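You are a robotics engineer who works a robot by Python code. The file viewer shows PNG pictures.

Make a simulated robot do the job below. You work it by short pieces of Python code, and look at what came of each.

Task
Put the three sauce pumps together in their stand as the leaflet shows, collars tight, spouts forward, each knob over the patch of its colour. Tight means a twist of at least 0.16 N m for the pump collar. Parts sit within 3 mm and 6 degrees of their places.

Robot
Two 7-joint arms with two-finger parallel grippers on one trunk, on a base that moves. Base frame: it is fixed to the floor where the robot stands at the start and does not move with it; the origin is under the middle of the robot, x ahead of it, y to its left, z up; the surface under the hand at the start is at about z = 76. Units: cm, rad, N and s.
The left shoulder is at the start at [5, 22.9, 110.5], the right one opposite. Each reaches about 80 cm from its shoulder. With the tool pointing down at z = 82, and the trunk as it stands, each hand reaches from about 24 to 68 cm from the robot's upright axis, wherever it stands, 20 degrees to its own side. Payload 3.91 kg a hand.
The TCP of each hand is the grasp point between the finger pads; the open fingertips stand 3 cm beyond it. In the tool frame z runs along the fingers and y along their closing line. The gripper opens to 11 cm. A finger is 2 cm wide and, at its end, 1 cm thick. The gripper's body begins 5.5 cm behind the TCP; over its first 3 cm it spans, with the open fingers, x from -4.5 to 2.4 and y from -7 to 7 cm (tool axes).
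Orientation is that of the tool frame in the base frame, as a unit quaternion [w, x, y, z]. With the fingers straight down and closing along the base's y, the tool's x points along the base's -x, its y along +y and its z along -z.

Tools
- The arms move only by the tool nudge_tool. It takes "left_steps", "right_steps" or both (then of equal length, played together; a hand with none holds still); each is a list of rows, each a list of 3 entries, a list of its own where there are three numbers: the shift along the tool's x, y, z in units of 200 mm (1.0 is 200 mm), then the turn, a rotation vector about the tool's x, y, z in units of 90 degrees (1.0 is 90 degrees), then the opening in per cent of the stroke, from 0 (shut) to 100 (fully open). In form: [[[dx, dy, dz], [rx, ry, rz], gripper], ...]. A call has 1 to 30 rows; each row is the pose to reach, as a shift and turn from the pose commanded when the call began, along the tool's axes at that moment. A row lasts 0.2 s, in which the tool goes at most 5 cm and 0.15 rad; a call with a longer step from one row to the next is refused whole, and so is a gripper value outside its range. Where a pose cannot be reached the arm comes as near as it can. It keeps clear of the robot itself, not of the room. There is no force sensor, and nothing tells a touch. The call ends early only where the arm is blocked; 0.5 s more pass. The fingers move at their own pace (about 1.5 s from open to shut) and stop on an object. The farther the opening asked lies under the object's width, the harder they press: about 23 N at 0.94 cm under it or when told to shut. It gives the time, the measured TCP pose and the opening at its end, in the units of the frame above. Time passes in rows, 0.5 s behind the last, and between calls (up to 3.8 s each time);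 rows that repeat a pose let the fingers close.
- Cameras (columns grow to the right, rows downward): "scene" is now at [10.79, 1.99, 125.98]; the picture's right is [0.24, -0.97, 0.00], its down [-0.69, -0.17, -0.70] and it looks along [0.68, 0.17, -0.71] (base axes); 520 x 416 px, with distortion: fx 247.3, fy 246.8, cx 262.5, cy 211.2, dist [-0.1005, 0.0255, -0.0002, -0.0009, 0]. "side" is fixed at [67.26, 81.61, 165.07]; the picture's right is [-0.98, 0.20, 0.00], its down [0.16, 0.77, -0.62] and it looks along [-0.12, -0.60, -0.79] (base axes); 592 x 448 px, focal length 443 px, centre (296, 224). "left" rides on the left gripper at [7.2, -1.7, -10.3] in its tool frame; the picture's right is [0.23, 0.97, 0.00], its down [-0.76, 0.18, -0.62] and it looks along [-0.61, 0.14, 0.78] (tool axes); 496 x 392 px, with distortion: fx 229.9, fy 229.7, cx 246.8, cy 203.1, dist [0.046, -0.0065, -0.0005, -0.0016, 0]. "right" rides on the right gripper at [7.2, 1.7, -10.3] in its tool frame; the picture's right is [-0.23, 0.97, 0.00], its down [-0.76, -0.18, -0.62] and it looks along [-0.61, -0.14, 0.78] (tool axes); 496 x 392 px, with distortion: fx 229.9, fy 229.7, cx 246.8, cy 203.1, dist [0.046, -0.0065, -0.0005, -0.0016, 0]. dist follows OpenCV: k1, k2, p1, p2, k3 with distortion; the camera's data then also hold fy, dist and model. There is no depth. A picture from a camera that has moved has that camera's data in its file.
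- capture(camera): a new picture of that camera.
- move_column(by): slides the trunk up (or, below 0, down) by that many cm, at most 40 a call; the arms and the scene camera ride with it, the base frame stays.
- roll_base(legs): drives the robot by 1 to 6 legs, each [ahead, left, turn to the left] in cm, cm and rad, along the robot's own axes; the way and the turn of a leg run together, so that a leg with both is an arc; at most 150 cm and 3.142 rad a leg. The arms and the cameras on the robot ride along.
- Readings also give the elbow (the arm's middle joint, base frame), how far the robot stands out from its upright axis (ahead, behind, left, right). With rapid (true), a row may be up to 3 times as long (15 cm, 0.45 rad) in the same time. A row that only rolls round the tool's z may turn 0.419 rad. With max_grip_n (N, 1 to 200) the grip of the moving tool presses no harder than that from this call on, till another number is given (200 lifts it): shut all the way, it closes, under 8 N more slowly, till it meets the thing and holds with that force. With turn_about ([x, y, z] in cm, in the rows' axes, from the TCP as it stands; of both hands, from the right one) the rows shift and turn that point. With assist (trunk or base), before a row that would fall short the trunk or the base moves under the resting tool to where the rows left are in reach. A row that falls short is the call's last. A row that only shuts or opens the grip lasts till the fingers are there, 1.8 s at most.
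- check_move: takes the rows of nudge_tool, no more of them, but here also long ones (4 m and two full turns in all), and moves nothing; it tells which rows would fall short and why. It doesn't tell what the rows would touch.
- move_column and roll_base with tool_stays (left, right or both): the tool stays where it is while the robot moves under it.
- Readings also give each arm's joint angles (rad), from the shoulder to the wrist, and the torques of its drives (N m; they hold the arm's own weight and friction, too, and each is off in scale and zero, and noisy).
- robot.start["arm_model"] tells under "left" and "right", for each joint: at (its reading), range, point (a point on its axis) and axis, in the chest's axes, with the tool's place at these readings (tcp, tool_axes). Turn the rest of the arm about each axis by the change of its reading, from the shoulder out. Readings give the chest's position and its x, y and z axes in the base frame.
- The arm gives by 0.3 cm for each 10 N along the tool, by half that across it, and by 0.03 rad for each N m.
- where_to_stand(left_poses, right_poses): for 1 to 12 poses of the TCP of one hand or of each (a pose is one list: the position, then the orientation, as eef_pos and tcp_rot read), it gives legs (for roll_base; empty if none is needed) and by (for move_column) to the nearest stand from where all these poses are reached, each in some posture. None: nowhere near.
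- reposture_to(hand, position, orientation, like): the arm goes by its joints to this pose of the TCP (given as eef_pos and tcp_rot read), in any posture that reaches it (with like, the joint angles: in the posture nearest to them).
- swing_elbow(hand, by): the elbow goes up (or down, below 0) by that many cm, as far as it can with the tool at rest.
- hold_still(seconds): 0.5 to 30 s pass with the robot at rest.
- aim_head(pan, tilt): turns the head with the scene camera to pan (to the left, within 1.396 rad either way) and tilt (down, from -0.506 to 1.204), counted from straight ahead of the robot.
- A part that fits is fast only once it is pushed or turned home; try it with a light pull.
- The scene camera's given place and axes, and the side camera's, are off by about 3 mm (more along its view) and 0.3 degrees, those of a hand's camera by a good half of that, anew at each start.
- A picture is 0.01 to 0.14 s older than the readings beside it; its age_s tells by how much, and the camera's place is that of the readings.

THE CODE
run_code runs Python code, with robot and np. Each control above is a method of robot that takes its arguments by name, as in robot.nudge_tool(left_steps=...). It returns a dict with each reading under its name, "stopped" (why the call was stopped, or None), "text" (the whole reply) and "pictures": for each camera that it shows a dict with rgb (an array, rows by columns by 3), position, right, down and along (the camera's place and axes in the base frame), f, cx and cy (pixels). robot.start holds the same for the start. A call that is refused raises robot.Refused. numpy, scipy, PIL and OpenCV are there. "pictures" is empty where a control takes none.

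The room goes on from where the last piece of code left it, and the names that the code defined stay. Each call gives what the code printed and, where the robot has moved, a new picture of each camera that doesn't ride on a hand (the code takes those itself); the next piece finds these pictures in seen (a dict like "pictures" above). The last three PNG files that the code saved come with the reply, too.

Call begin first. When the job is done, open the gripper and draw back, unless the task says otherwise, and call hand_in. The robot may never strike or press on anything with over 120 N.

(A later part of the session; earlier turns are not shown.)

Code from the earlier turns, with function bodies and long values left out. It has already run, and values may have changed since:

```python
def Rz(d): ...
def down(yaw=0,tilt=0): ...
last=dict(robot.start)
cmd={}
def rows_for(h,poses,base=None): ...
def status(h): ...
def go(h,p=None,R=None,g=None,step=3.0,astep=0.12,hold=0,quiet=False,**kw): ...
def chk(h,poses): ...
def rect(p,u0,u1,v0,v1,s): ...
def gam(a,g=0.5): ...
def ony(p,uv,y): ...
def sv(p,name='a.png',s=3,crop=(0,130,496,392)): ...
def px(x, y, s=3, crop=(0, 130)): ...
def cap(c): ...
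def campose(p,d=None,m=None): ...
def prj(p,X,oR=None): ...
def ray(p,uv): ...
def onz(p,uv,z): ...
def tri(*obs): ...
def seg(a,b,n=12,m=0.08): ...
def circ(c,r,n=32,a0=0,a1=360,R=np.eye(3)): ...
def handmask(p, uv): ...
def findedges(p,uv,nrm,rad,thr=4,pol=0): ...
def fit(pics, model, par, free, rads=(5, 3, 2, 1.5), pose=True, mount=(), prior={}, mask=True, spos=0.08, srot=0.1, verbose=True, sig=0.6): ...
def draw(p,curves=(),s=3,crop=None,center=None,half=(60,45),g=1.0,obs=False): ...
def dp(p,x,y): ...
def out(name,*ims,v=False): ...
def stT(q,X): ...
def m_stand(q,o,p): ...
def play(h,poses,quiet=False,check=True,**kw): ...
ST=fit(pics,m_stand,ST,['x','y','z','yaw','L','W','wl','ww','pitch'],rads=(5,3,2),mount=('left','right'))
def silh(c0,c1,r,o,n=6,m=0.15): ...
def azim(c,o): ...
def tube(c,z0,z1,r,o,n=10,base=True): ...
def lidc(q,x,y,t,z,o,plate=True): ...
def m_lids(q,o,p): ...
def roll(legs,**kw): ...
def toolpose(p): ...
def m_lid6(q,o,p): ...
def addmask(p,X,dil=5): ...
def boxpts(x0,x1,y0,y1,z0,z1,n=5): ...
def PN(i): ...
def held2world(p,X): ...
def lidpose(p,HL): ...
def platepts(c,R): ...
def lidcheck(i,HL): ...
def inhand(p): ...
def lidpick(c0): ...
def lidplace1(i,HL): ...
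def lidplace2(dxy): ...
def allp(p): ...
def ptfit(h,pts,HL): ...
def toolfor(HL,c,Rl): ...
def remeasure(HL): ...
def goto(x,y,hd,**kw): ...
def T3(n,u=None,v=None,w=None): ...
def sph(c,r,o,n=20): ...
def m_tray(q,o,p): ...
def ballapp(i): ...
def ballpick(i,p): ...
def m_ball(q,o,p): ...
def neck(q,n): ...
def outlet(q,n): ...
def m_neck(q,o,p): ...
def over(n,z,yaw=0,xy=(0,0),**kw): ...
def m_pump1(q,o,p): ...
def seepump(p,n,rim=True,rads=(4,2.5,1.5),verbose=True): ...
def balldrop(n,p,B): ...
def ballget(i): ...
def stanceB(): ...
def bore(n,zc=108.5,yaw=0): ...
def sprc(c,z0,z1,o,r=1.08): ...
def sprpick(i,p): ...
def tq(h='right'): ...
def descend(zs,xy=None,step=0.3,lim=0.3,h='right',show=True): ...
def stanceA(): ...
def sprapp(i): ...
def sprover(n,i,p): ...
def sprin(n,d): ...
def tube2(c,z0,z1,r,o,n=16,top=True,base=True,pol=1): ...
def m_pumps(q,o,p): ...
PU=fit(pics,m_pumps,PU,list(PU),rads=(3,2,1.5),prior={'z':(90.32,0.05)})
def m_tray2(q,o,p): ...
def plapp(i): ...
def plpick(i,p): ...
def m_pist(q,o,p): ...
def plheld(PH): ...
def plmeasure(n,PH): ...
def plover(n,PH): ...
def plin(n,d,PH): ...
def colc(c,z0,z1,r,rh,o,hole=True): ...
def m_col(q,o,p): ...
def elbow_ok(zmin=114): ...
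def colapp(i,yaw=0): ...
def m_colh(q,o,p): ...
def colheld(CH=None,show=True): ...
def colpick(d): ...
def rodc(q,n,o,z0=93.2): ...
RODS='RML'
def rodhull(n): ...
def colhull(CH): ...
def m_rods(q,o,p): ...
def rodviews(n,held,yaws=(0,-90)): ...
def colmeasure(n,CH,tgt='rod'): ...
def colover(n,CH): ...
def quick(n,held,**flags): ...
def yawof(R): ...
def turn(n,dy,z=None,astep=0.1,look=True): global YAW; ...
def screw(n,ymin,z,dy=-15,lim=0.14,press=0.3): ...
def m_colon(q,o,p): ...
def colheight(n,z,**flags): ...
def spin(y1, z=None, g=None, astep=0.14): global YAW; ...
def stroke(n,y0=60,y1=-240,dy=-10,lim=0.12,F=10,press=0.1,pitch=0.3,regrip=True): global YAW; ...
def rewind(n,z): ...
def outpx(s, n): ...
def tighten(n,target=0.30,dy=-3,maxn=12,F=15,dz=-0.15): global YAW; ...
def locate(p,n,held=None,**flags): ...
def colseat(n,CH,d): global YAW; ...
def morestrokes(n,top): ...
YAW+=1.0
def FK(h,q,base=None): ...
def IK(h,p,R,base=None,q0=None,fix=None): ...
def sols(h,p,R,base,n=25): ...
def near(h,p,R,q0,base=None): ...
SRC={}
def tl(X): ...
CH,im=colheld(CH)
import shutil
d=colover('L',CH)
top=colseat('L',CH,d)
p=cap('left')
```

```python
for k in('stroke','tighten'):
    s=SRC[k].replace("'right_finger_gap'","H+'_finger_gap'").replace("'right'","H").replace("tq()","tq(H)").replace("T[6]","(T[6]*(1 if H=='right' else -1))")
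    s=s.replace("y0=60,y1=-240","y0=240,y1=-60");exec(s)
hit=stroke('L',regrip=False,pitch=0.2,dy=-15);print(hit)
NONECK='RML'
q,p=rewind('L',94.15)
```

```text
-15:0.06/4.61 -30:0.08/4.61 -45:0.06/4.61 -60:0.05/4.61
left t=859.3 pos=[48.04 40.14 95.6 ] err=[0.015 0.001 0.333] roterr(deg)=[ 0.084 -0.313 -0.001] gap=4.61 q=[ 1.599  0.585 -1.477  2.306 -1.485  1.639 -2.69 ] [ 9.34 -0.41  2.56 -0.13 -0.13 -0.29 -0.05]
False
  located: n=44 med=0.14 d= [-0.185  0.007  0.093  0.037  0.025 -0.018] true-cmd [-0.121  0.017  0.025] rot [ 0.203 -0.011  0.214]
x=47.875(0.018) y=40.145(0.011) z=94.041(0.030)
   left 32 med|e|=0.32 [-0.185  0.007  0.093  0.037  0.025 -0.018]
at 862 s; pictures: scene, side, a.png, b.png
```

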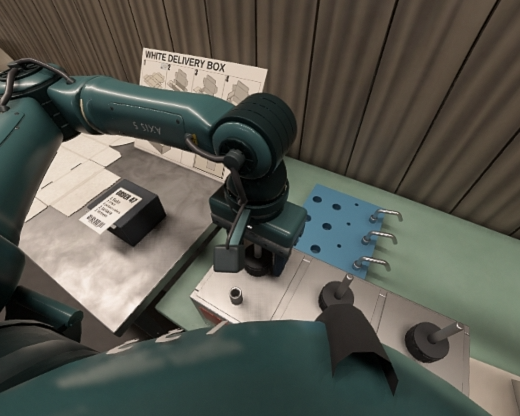

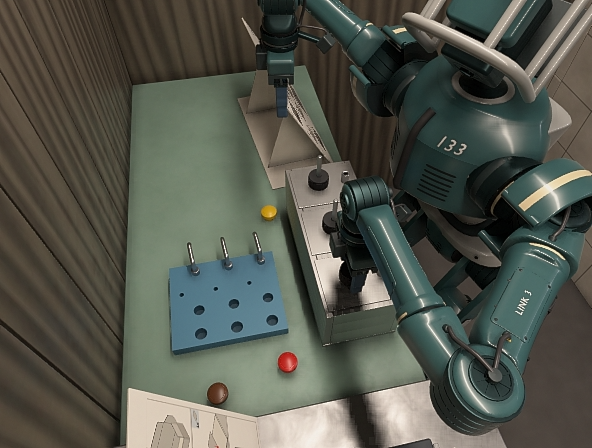

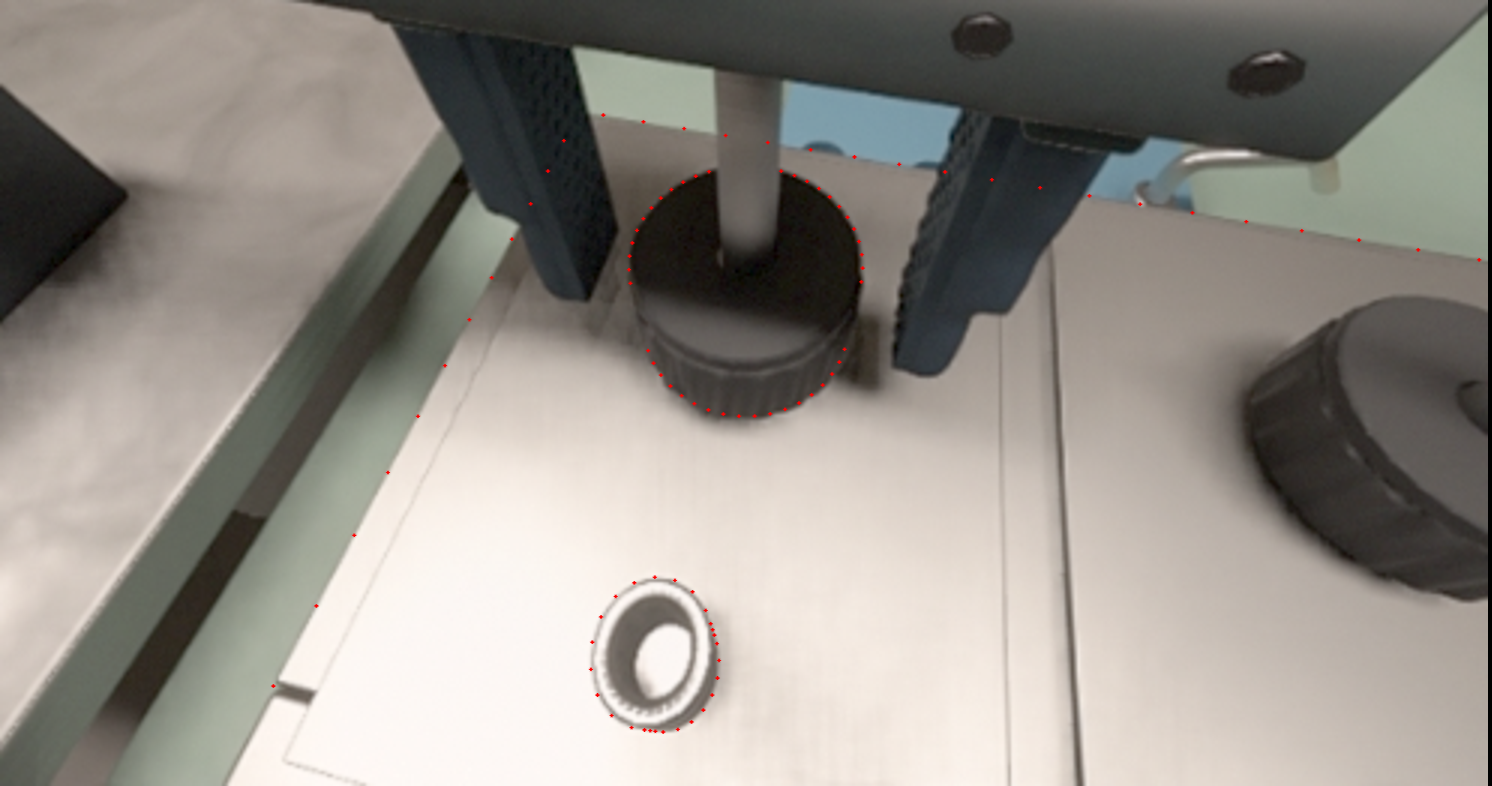

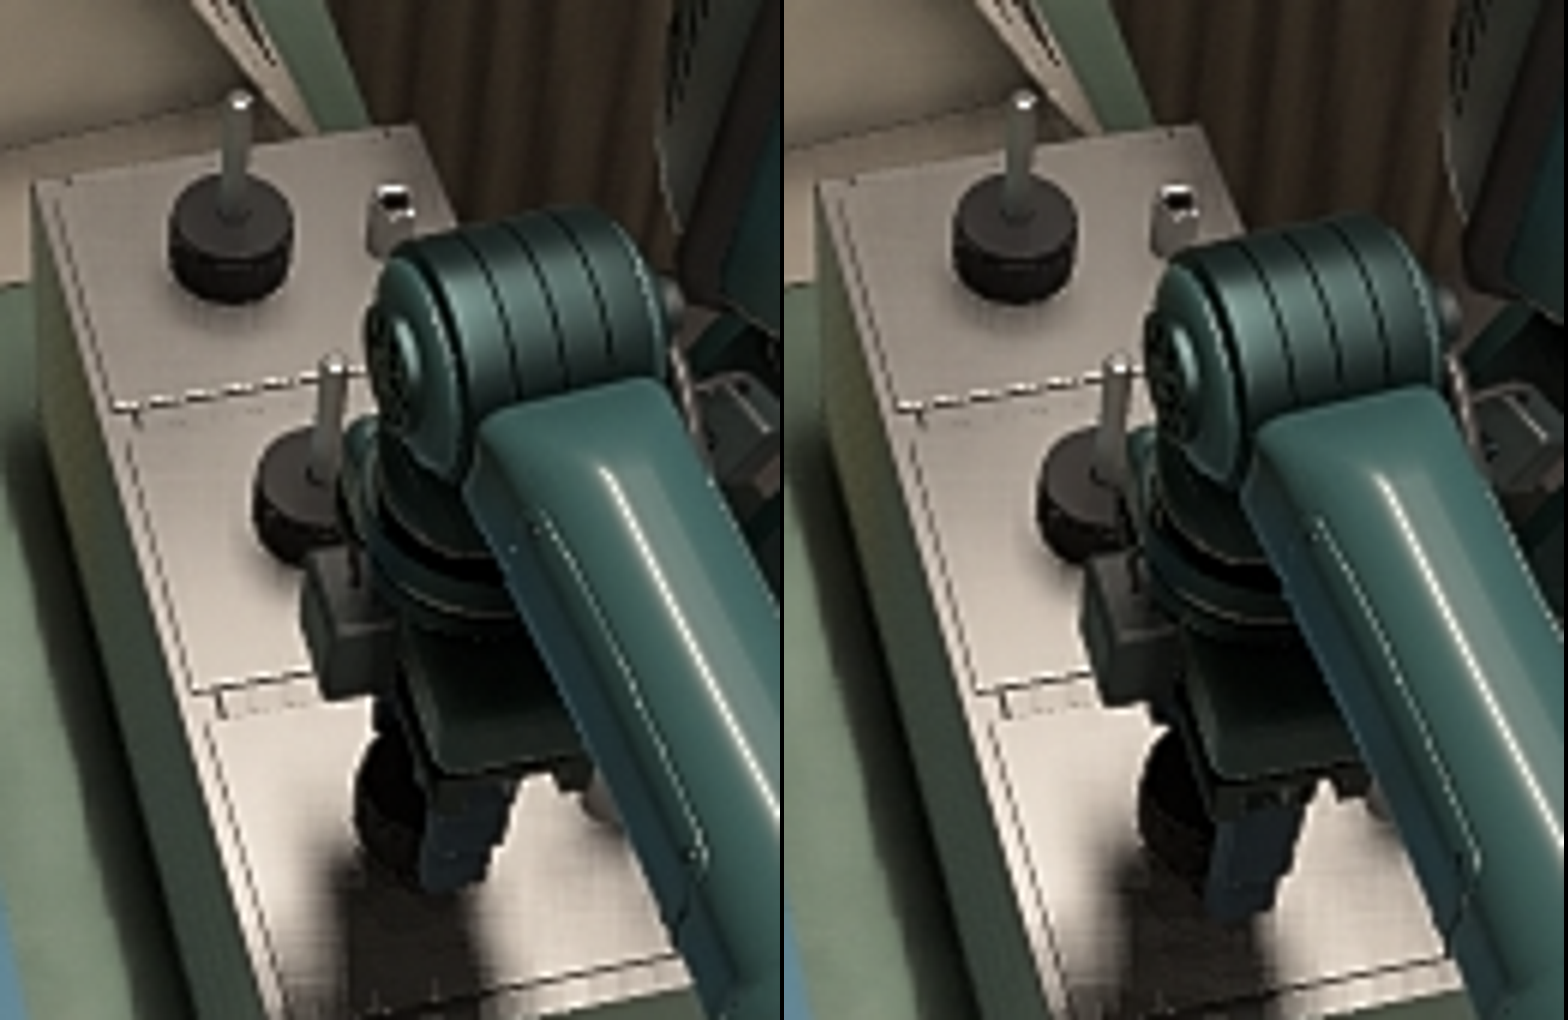

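```python
s=SRC['morestrokes'].replace("'right'","H").replace("lim=0.1)","lim=0.14)");exec(s)
hit=morestrokes('L',94.1);print(hit,YAW)
```

```text
225:0.06/4.51 210:-0.00/4.49 195:0.04/4.49 180:0.06/4.48 165:0.03/4.44 150:0.02/4.42 135:0.06/4.42 120:0.06/4.42 105:0.06/4.42 90:0.05/4.42 75:0.07/4.42 60:0.09/4.42 45:0.04/4.42 30:0.07/4.42 15:0.04/4.42 0:0.02/4.42 -15:0.07/4.42 -30:0.06/4.42 -45:0.08/4.42 -60:0.06/4.42
left t=890.3 pos=[47.95 40.1  95.34] err=[-0.075 -0.039 -0.011] roterr(deg)=[ 0.     0.    -0.001] gap=4.42 q=[ 1.588  0.586 -1.473  2.304 -1.487  1.641 -2.691] [11.96 -0.8   3.92 -0.08  0.04  0.23 -0.06]
  located: n=45 med=0.12 d= [-0.18   0.022 -0.041  0.048  0.043 -0.039] true-cmd [-0.125  0.    -0.015] rot [ 0.069 -0.088  0.071]
x=47.866(0.017) y=40.130(0.010) z=93.891(0.030)
   left 38 med|e|=0.33 [-0.18   0.022 -0.041  0.048  0.043 -0.039]
225:0.04/4.65 210:0.04/4.65 195:0.06/4.65 180:0.06/4.65 165:0.05/4.65 150:0.06/4.62 135:0.04/4.61 120:0.05/4.62 105:0.07/4.62 90:0.08/4.62 75:0.06/4.62 60:0.05/4.62 45:0.05/4.62 30:0.06/4.59 15:0.06/4.59 0:0.06/4.59 -15:0.04/4.59 -30:0.06/4.57 -45:0.05/4.56 -60:0.06/4.56
left t=921.1 pos=[48.1  40.19 95.05] err=[0.075 0.051 0.002] roterr(deg)=[-0.042  0.157 -0.001] gap=4.56 q=[ 1.595  0.59  -1.475  2.304 -1.48   1.637 -2.695] [11.62 -0.11  3.82  0.12 -0.15 -0.1  -0.06]
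  located: n=44 med=0.18 d= [-0.123 -0.049 -0.009  0.06   0.036  0.002] true-cmd [-0.162 -0.015  0.048] rot [ 0.102 -0.073  0.12 ]
x=47.875(0.018) y=40.099(0.011) z=93.773(0.031)
   left 36 med|e|=0.33 [-0.123 -0.049 -0.009  0.06   0.036  0.002]
230:0.05/4.62 220:0.07/4.62 210:0.06/4.62 200:0.06/4.62 190:0.03/4.62 180:0.06/4.62 170:0.03/4.62 160:0.04/4.62 150:0.06/4.62 140:0.07/4.62 130:0.06/4.62 120:0.06/4.62 110:0.06/4.62 100:0.04/4.62 90:0.04/4.62 80:0.02/4.62 70:0.04/4.62 60:0.04/4.62 50:0.05/4.62 40:0.04/4.62 30:0.05/4.62 20:0.04/4.62 10:0.06/4.62 0:0.05/4.62 -10:0.04/4.63 -20:0.03/4.65 -30:0.04/4.65 -40:0.03/4.65 -50:0.07/4.65 -60:0.08/4.65
left t=954.7 pos=[47.93 40.15 94.85] err=[-0.095  0.011 -0.049] roterr(deg)=[-0.073 -0.355  0.354] gap=4.65 q=[ 1.592  0.592 -1.499  2.311 -1.506  1.62  -2.688] [11.38 -0.11  3.4   0.05  0.02 -0.02 -0.08]
  located: n=26 med=0.23 d= [-0.111 -0.037 -0.11   0.049  0.035 -0.064] true-cmd [-0.011  0.1   -0.25 ] rot [-0.136 -0.076  0.409]
x=47.900(0.015) y=40.158(0.012) z=93.603(0.030)
   left 36 med|e|=0.29 [-0.111 -0.037 -0.11   0.049  0.035 -0.064]
230:0.05/4.60 220:0.04/4.60 210:0.05/4.60 200:0.06/4.60 190:0.09/4.60 180:0.05/4.61 170:0.06/4.56 160:0.05/4.56 150:0.06/4.56 140:0.14/4.56 130:0.21/4.56
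left t=975.5 pos=[47.92 40.18 95.01] err=[-0.105  0.041 -0.023] roterr(deg)=[-0.145 -0.311  0.61 ] gap=4.56 q=[ 1.609  0.595 -1.559  2.313 -1.529  1.569  0.628] [10.98  0.42  3.26  0.59 -0.06  0.4  -0.21]
True 130
at 976 s; pictures: scene, side, a.png, b.png
```

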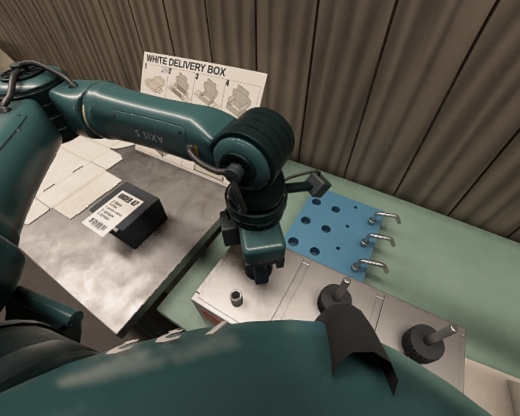

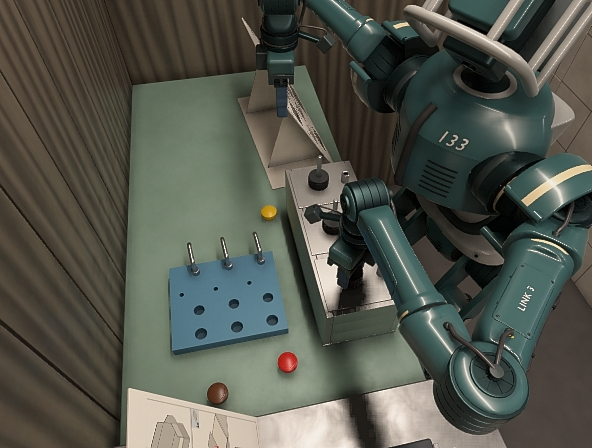

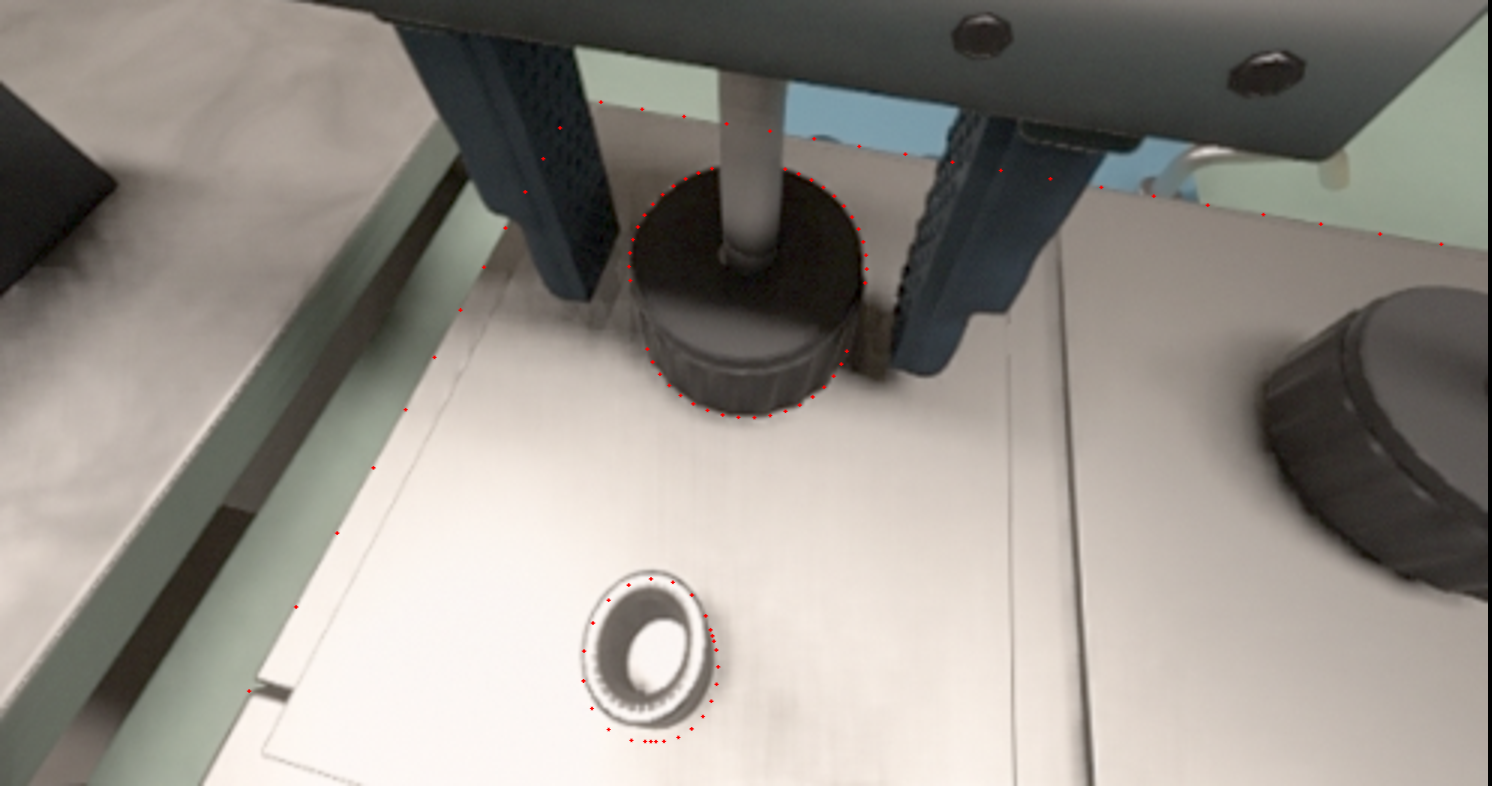

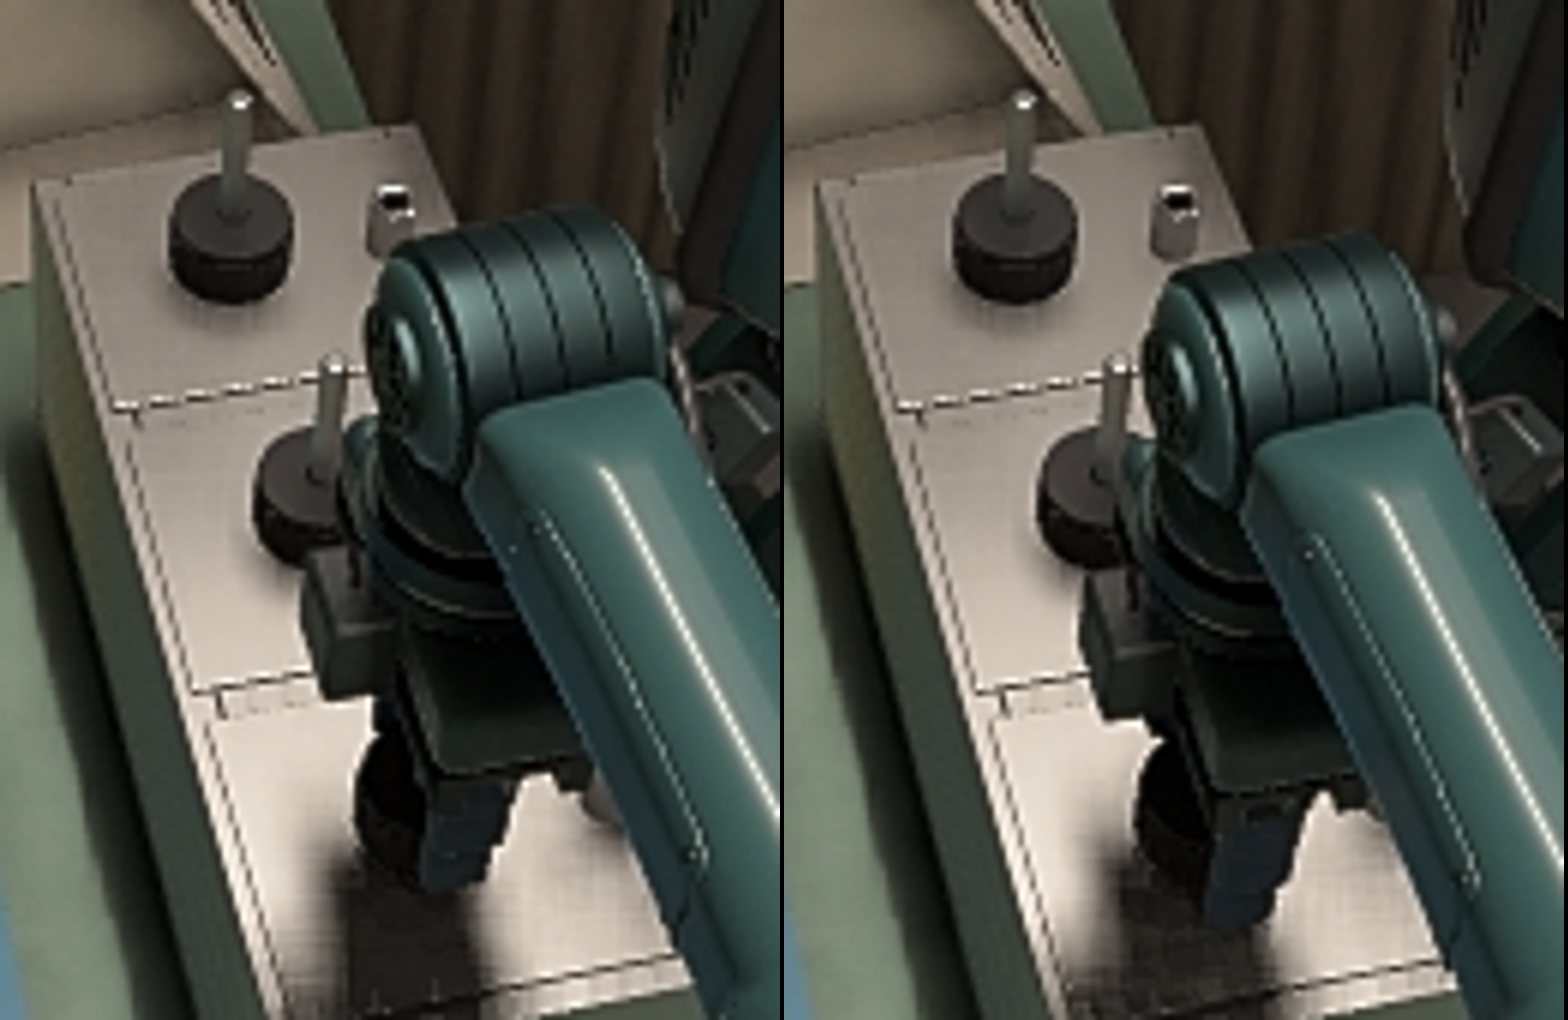

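```python
def outpx(s,n): return (np.zeros(2),0)
tighten('L',target=0.38,maxn=14,F=20,dz=-0.1,dy=-2)
print(status('left'),tq('left'),last['chest position'],last['right_elbow'],last['right_eef_pos'])
```

```text
start [11.21  0.24  3.07  0.43  0.02  0.44 -0.21] (array([0., 0.]), 0)
128 tq7 0.26 yawerr 0.30 gap 4.52 (array([0., 0.]), 0)
126 tq7 0.24 yawerr 0.67 gap 4.52 (array([0., 0.]), 0)
124 tq7 0.23 yawerr 0.46 gap 4.54 (array([0., 0.]), 0)
122 tq7 0.31 yawerr 0.36 gap 4.54 (array([0., 0.]), 0)
120 tq7 0.33 yawerr 0.82 gap 4.54 (array([0., 0.]), 0)
118 tq7 0.32 yawerr 0.66 gap 4.52 (array([0., 0.]), 0)
116 tq7 0.31 yawerr 0.66 gap 4.52 (array([0., 0.]), 0)
114 tq7 0.31 yawerr 0.75 gap 4.52 (array([0., 0.]), 0)
112 tq7 0.47 yawerr 1.00 gap 4.57 (array([0., 0.]), 0)
left t=980.1 pos=[47.92 40.21 94.99] err=[-0.105  0.071  0.057] roterr(deg)=[-0.19   0.128  1.001] gap=4.57 q=[ 1.599  0.593 -1.55   2.307 -1.527  1.58   0.319] [11.44 -0.85  3.41  0.48 -0.34  0.06 -0.47] [21.24, 25.16, 112.7] [48.12, -19.9, 122.66] [54.93, 8.06, 111.9]
at 980 s; pictures: scene, side
```

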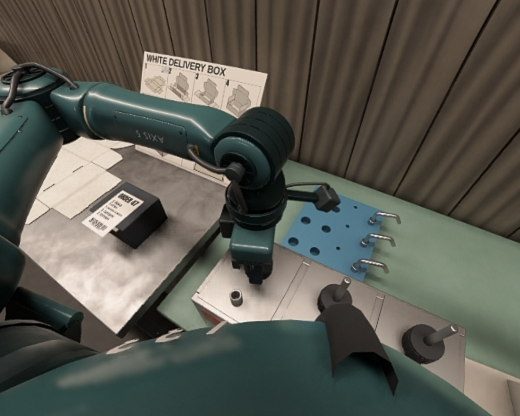

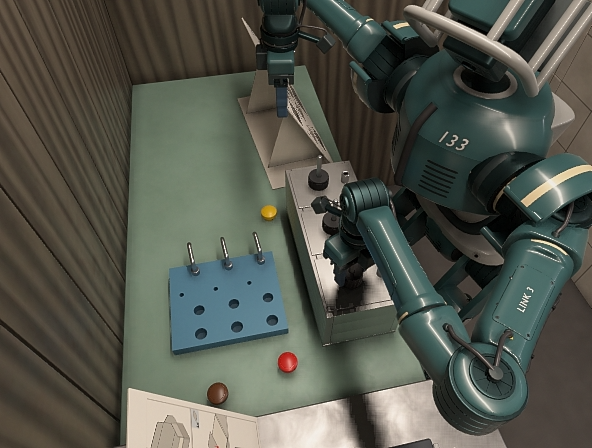

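```python
go('left',cmd['left'][0]+[0,0,0.1],down(YAW+0.8,0),quiet=True);YAW+=0.8
q,p=rewind('L',93.5)
go('left',cmd['left'][0]*[1,1,0]+[0,0,106],step=1.5,g=100)
SV=[]
for c,yaw in[((47,38,106),0),((46,34,106),-50),((47,30,106),0),((46,36,106),70)]:
    go('left',c,down(yaw,0),step=2.5,hold=1,quiet=True);SV.append(cap('left'))
out('a.png',*[draw(p,m_pumps(PU,campose(p)[0],dict(p,noneck='RML')),1.8,g=0.8) for p in SV],v=True)
```

```text
located: n=27 med=0.24 d= [-0.084  0.043 -0.066  0.064  0.058 -0.04 ] true-cmd [-0.069 -0.019 -0.318] rot [ 0.093  0.137 -0.182]
x=47.893(0.016) y=40.128(0.011) z=93.570(0.029)
   left 35 med|e|=0.24 [-0.084  0.043 -0.066  0.064  0.058 -0.04 ]
left t=987.4 pos=[ 47.95  40.33 105.76] err=[-0.075  0.191 -0.24 ] roterr(deg)=[-0.115  0.115 -0.229] gap=10.96 q=[ 1.791  0.569 -1.318  2.211 -1.194  1.747 -1.672] elbow [43.5, 69.21, 118.8]
at 995 s; pictures: scene, side, b.png, a.png
```

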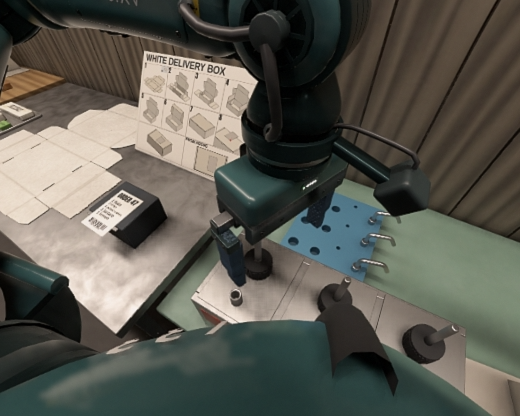

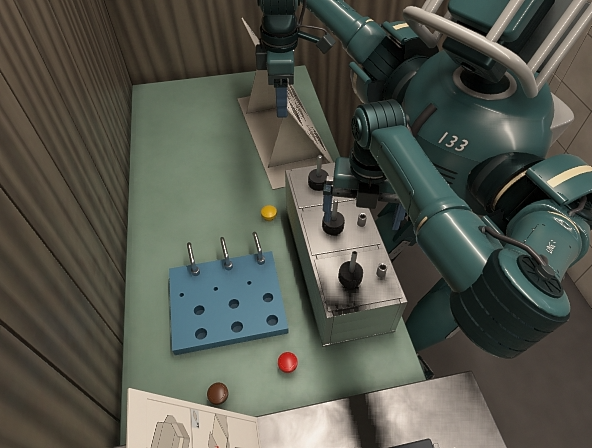

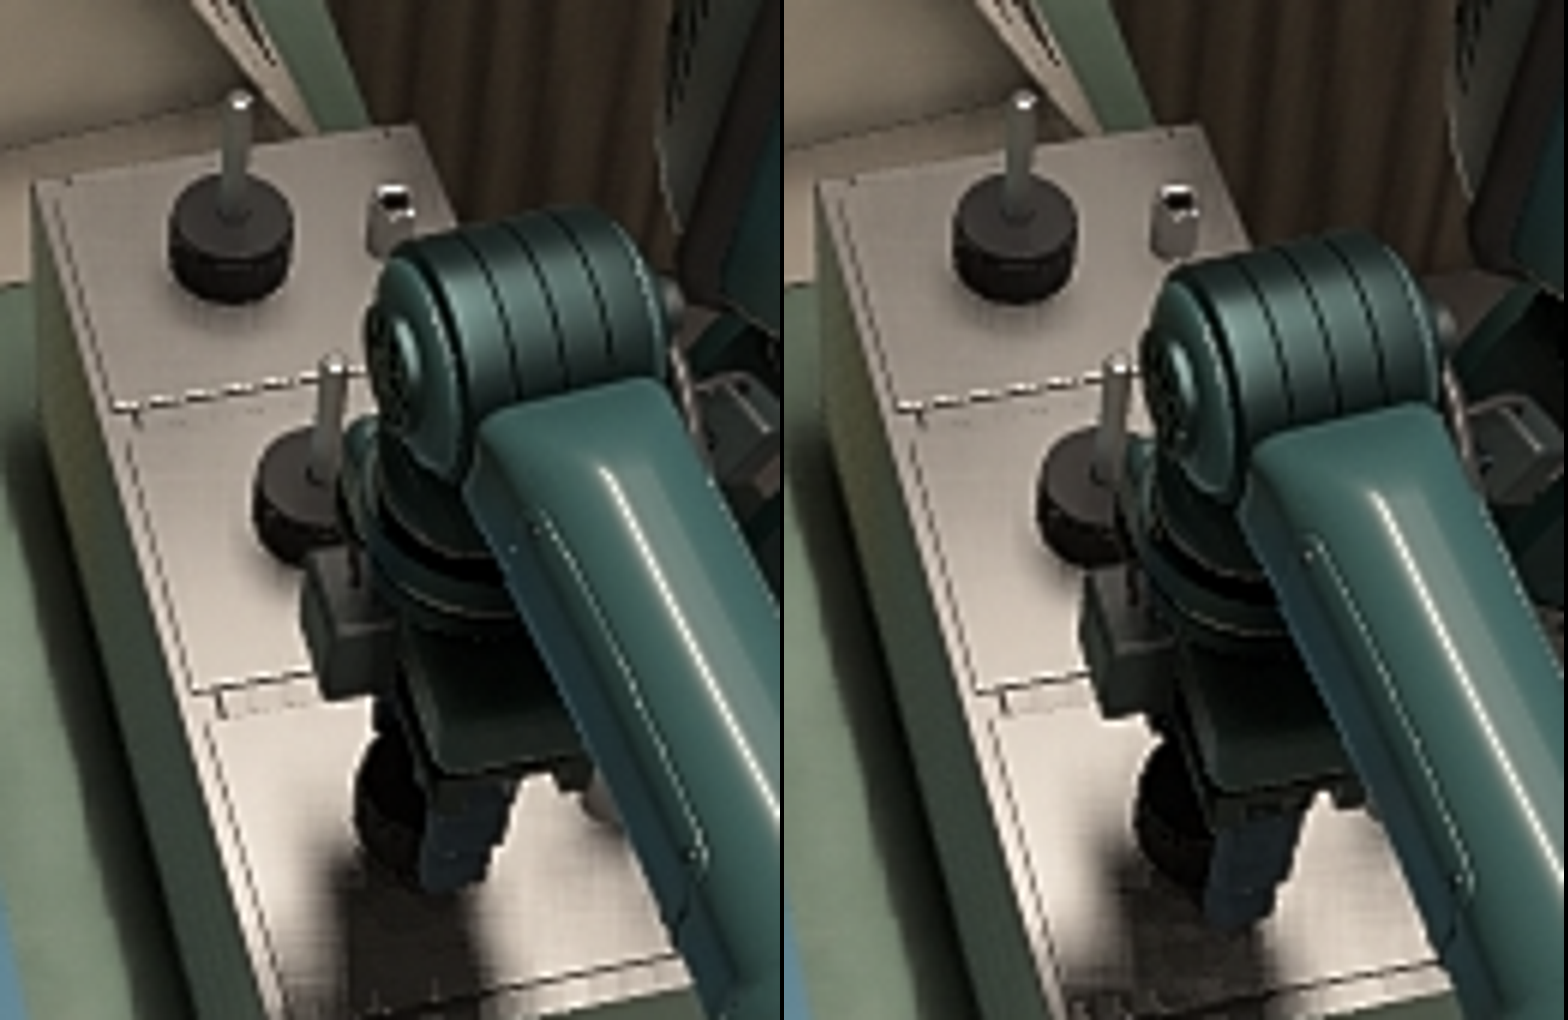

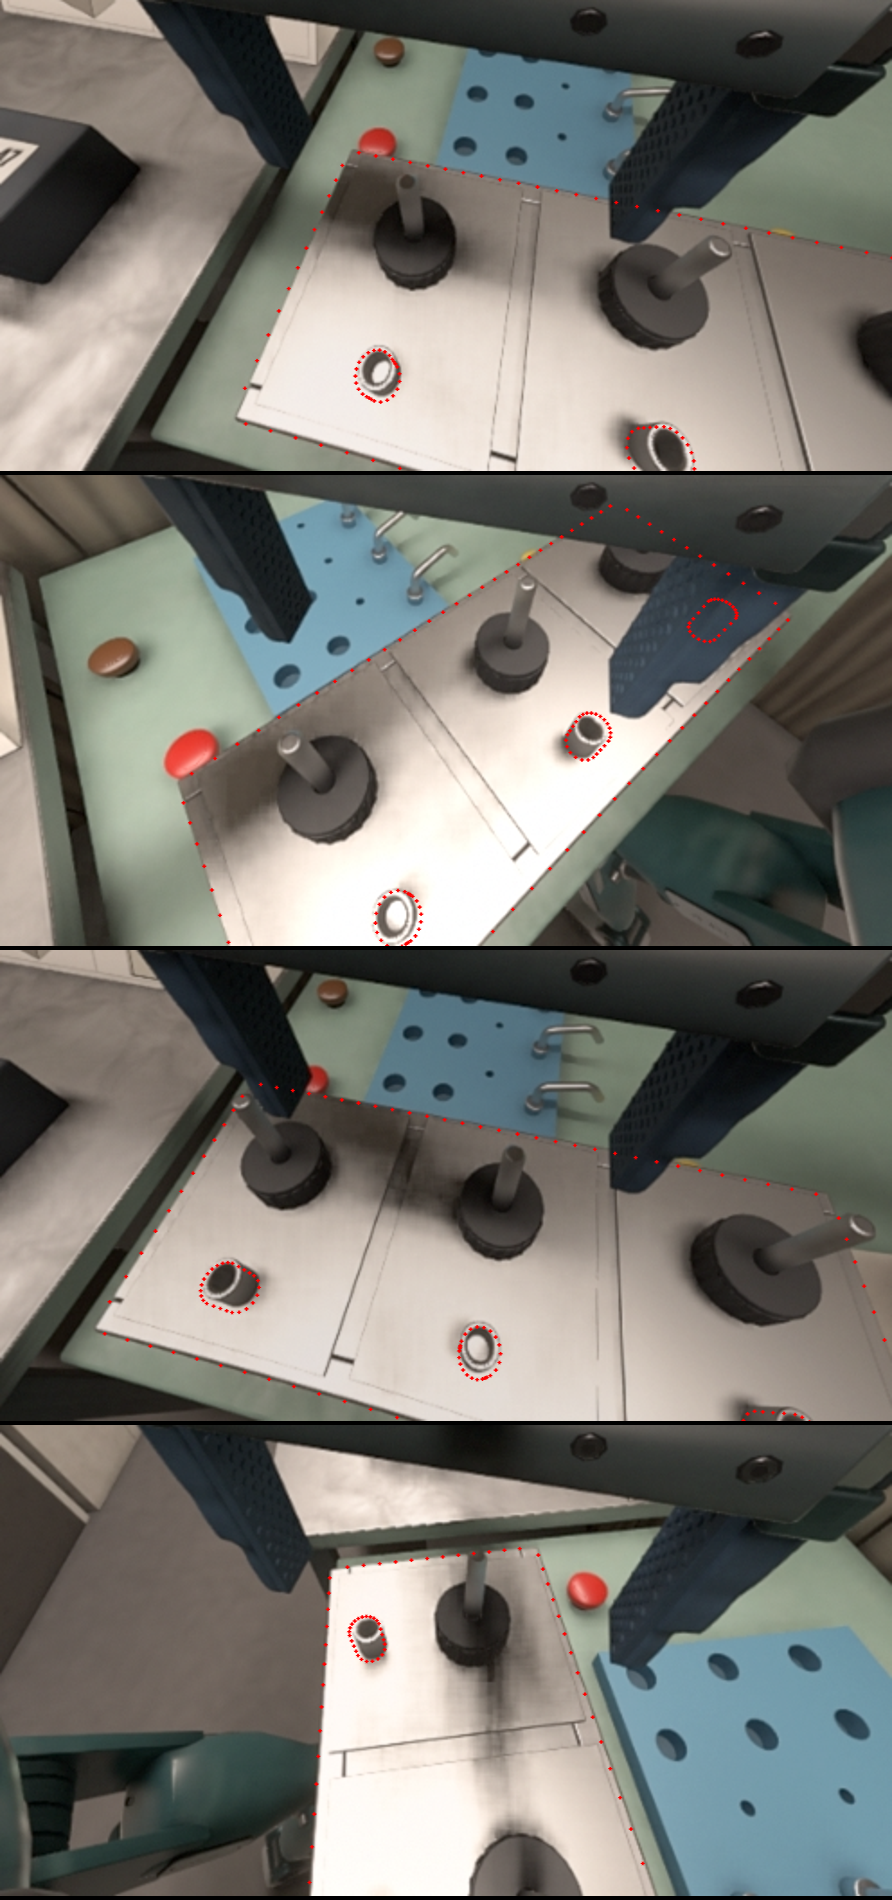

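```python
def m_asm(q,o,p):
    s=dict(ST,x=q['sx'],y=q['sy'],yaw=q['syaw'],L=q['sL'],W=q['sW']);cs=m_stand(s,o,p)[:4]
    for n in p.get('pumps','RML'):
        if n not in p.get('nocol',''): cs+=tube2(neck(q,n),q['zc']-2.55,q['zc']-0.05,q['rc'],o,20)
        if n not in p.get('noout',''): cs+=tube2(outlet(q,n),q['z'],q['z']+q['ho'],q['ro'],o,14)
    return cs
PU0=dict(PU);PU.update(zc=93.5,rc=2.27)
for p in SV:
    for k in RODS: addmask(p,rodhull(k),5)
q=fit(SV,m_asm,PU,['xR','yR','xM','yM','tM','xL','yL','tL','zc','rc'],rads=(4,3,2,1.5))
def local(q,n):
    return Rz(-q['syaw'])@(np.array([q['x'+n],q['y'+n],0])-[q['sx'],q['sy'],0])
for n in 'RML': print(n,local(PU0,n),local(q,n),q['t'+n]-q['syaw'])
out('a.png',*[draw(p,m_asm(q,campose(p)[0],p),3,g=0.8) for p in SV[1:3]],v=True)
```

```text
xR=48.273(0.025) yR=14.489(0.029) xM=48.094(0.011) yM=27.309(0.020) tM=-0.403(0.172) xL=47.981(0.010) yL=40.175(0.018) tL=-0.440(0.146) zc=93.273(0.029) rc=2.290(0.005)
   left 149 med|e|=0.23 [-0.097  0.129 -0.044  0.101  0.078  0.021]
   left 151 med|e|=0.19 [-0.037  0.021 -0.076  0.042  0.07   0.016]
   left 195 med|e|=0.23 [-0.132  0.063 -0.064 -0.012  0.053 -0.108]
   left 108 med|e|=0.18 [-0.092 -0.007  0.069 -0.027  0.014  0.008]
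R [  1.571 -12.823   0.   ] [  1.611 -12.833   0.   ] 0.08105963188123755
M [ 1.478 -0.01   0.   ] [ 1.543 -0.013  0.   ] -0.897156244756133
L [ 1.445 12.825  0.   ] [ 1.54  12.854  0.   ] -0.9348558493167789
at 995 s; pictures: a.png
```

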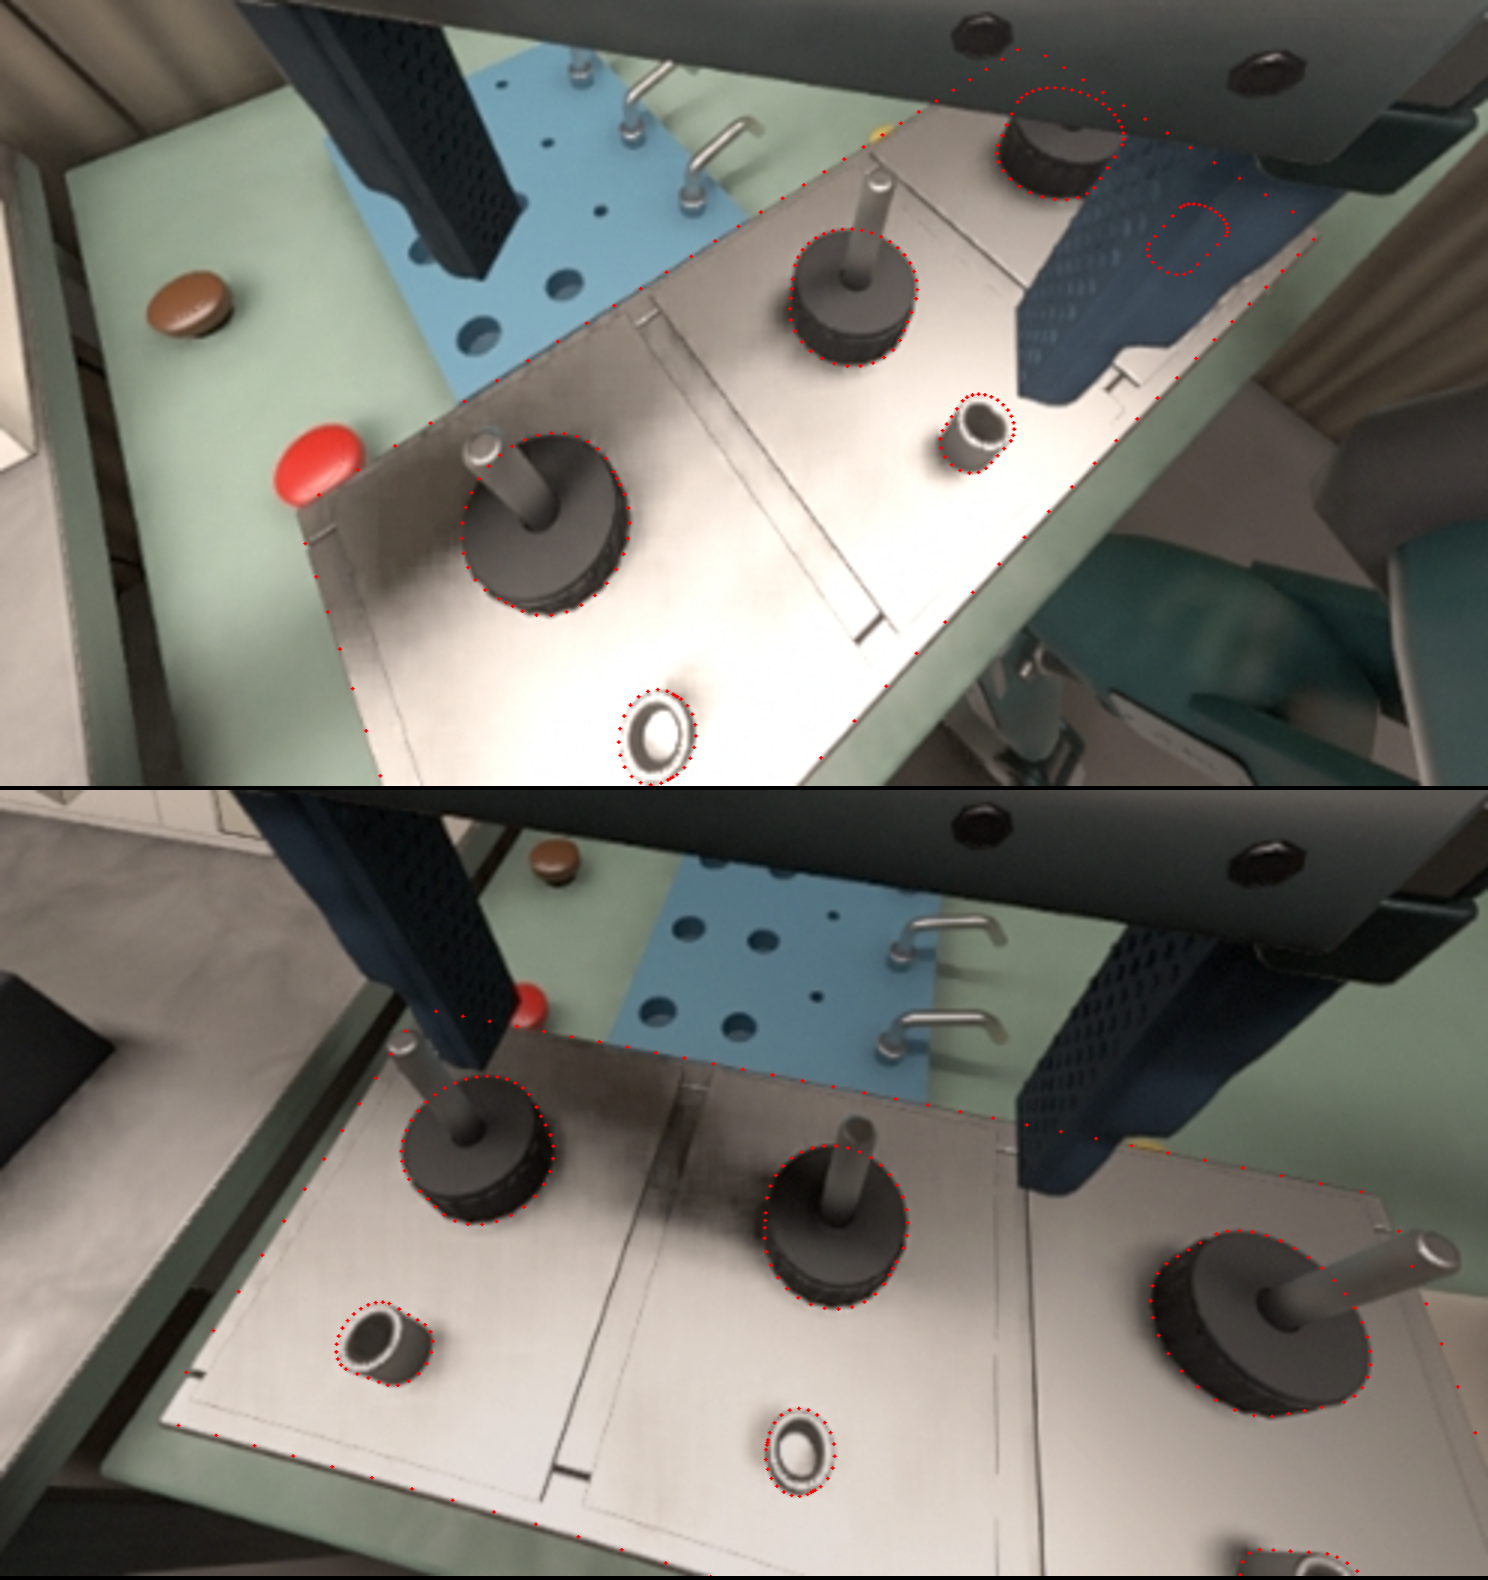

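```python
PU.update(q);PU['tR']=-0.3
go('left',[44,64,110],down(60,0))
H='right'
SP=[]
for c,yaw in[((68,22,95),0),((72,22,93),-45),((71,23,93),-90),((69,22,93),-150),((70,23,93),50)]:
    if yaw==50: go('right',(70,23,95),down(-50,0),quiet=True)
    go('right',c,down(yaw,0),g=100,step=2.5,hold=1);elbow_ok();SP.append(cap('right'))
out('a.png',*[draw(p,[],2.4,g=0.8) for p in SP[:3]],v=True)
out('b.png',*[draw(p,[],2.4,g=0.8) for p in SP[3:]],v=True)
```

```text
left t=997.5 pos=[ 44.05  63.93 109.74] err=[ 0.05 -0.07 -0.26] roterr(deg)=[-0.256 -0.015  0.001] gap=10.96 q=[ 2.026  1.368 -1.456  2.169 -1.152  1.969 -1.426] elbow [21.01, 79.69, 116.5]
right t=1000.5 pos=[67.89 22.07 94.82] err=[-0.11  0.07 -0.18] roterr(deg)=[-0.115 -0.229 -0.115] gap=11.0 q=[ 1.847  0.621 -1.894  1.813 -1.393  1.367 -1.777] elbow [59.87, -6.39, 119.56]
right t=1002.6 pos=[72.22 22.05 92.84] err=[ 0.22  0.05 -0.16] roterr(deg)=[-0.256 -0.018 -0.028] gap=11.0 q=[ 1.801  0.574 -1.923  1.639 -1.391  1.337 -1.119] elbow [60.89, -4.96, 118.47]
right t=1004.5 pos=[71.03 23.04 92.95] err=[ 0.03  0.04 -0.05] roterr(deg)=[-0.243  0.081 -0.162] gap=11.0 q=[ 1.859  0.541 -1.981  1.662 -1.34   1.302 -0.304] elbow [60.57, -4.1, 119.42]
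right t=1006.7 pos=[69.02 22.   92.78] err=[ 0.02  0.   -0.22] roterr(deg)=[0.111 0.03  0.128] gap=11.0 q=[ 1.918  0.571 -2.051  1.763 -1.326  1.243  0.782] elbow [60.0, -5.13, 120.94]
right t=1013.4 pos=[70.05 23.07 92.77] err=[ 0.05  0.07 -0.23] roterr(deg)=[0.    0.    0.055] gap=11.0 q=[ 1.761  0.581 -1.85   1.703 -1.431  1.379 -2.704] elbow [60.95, -4.96, 117.4]
at 1013 s; pictures: scene, side, a.png, b.png
```

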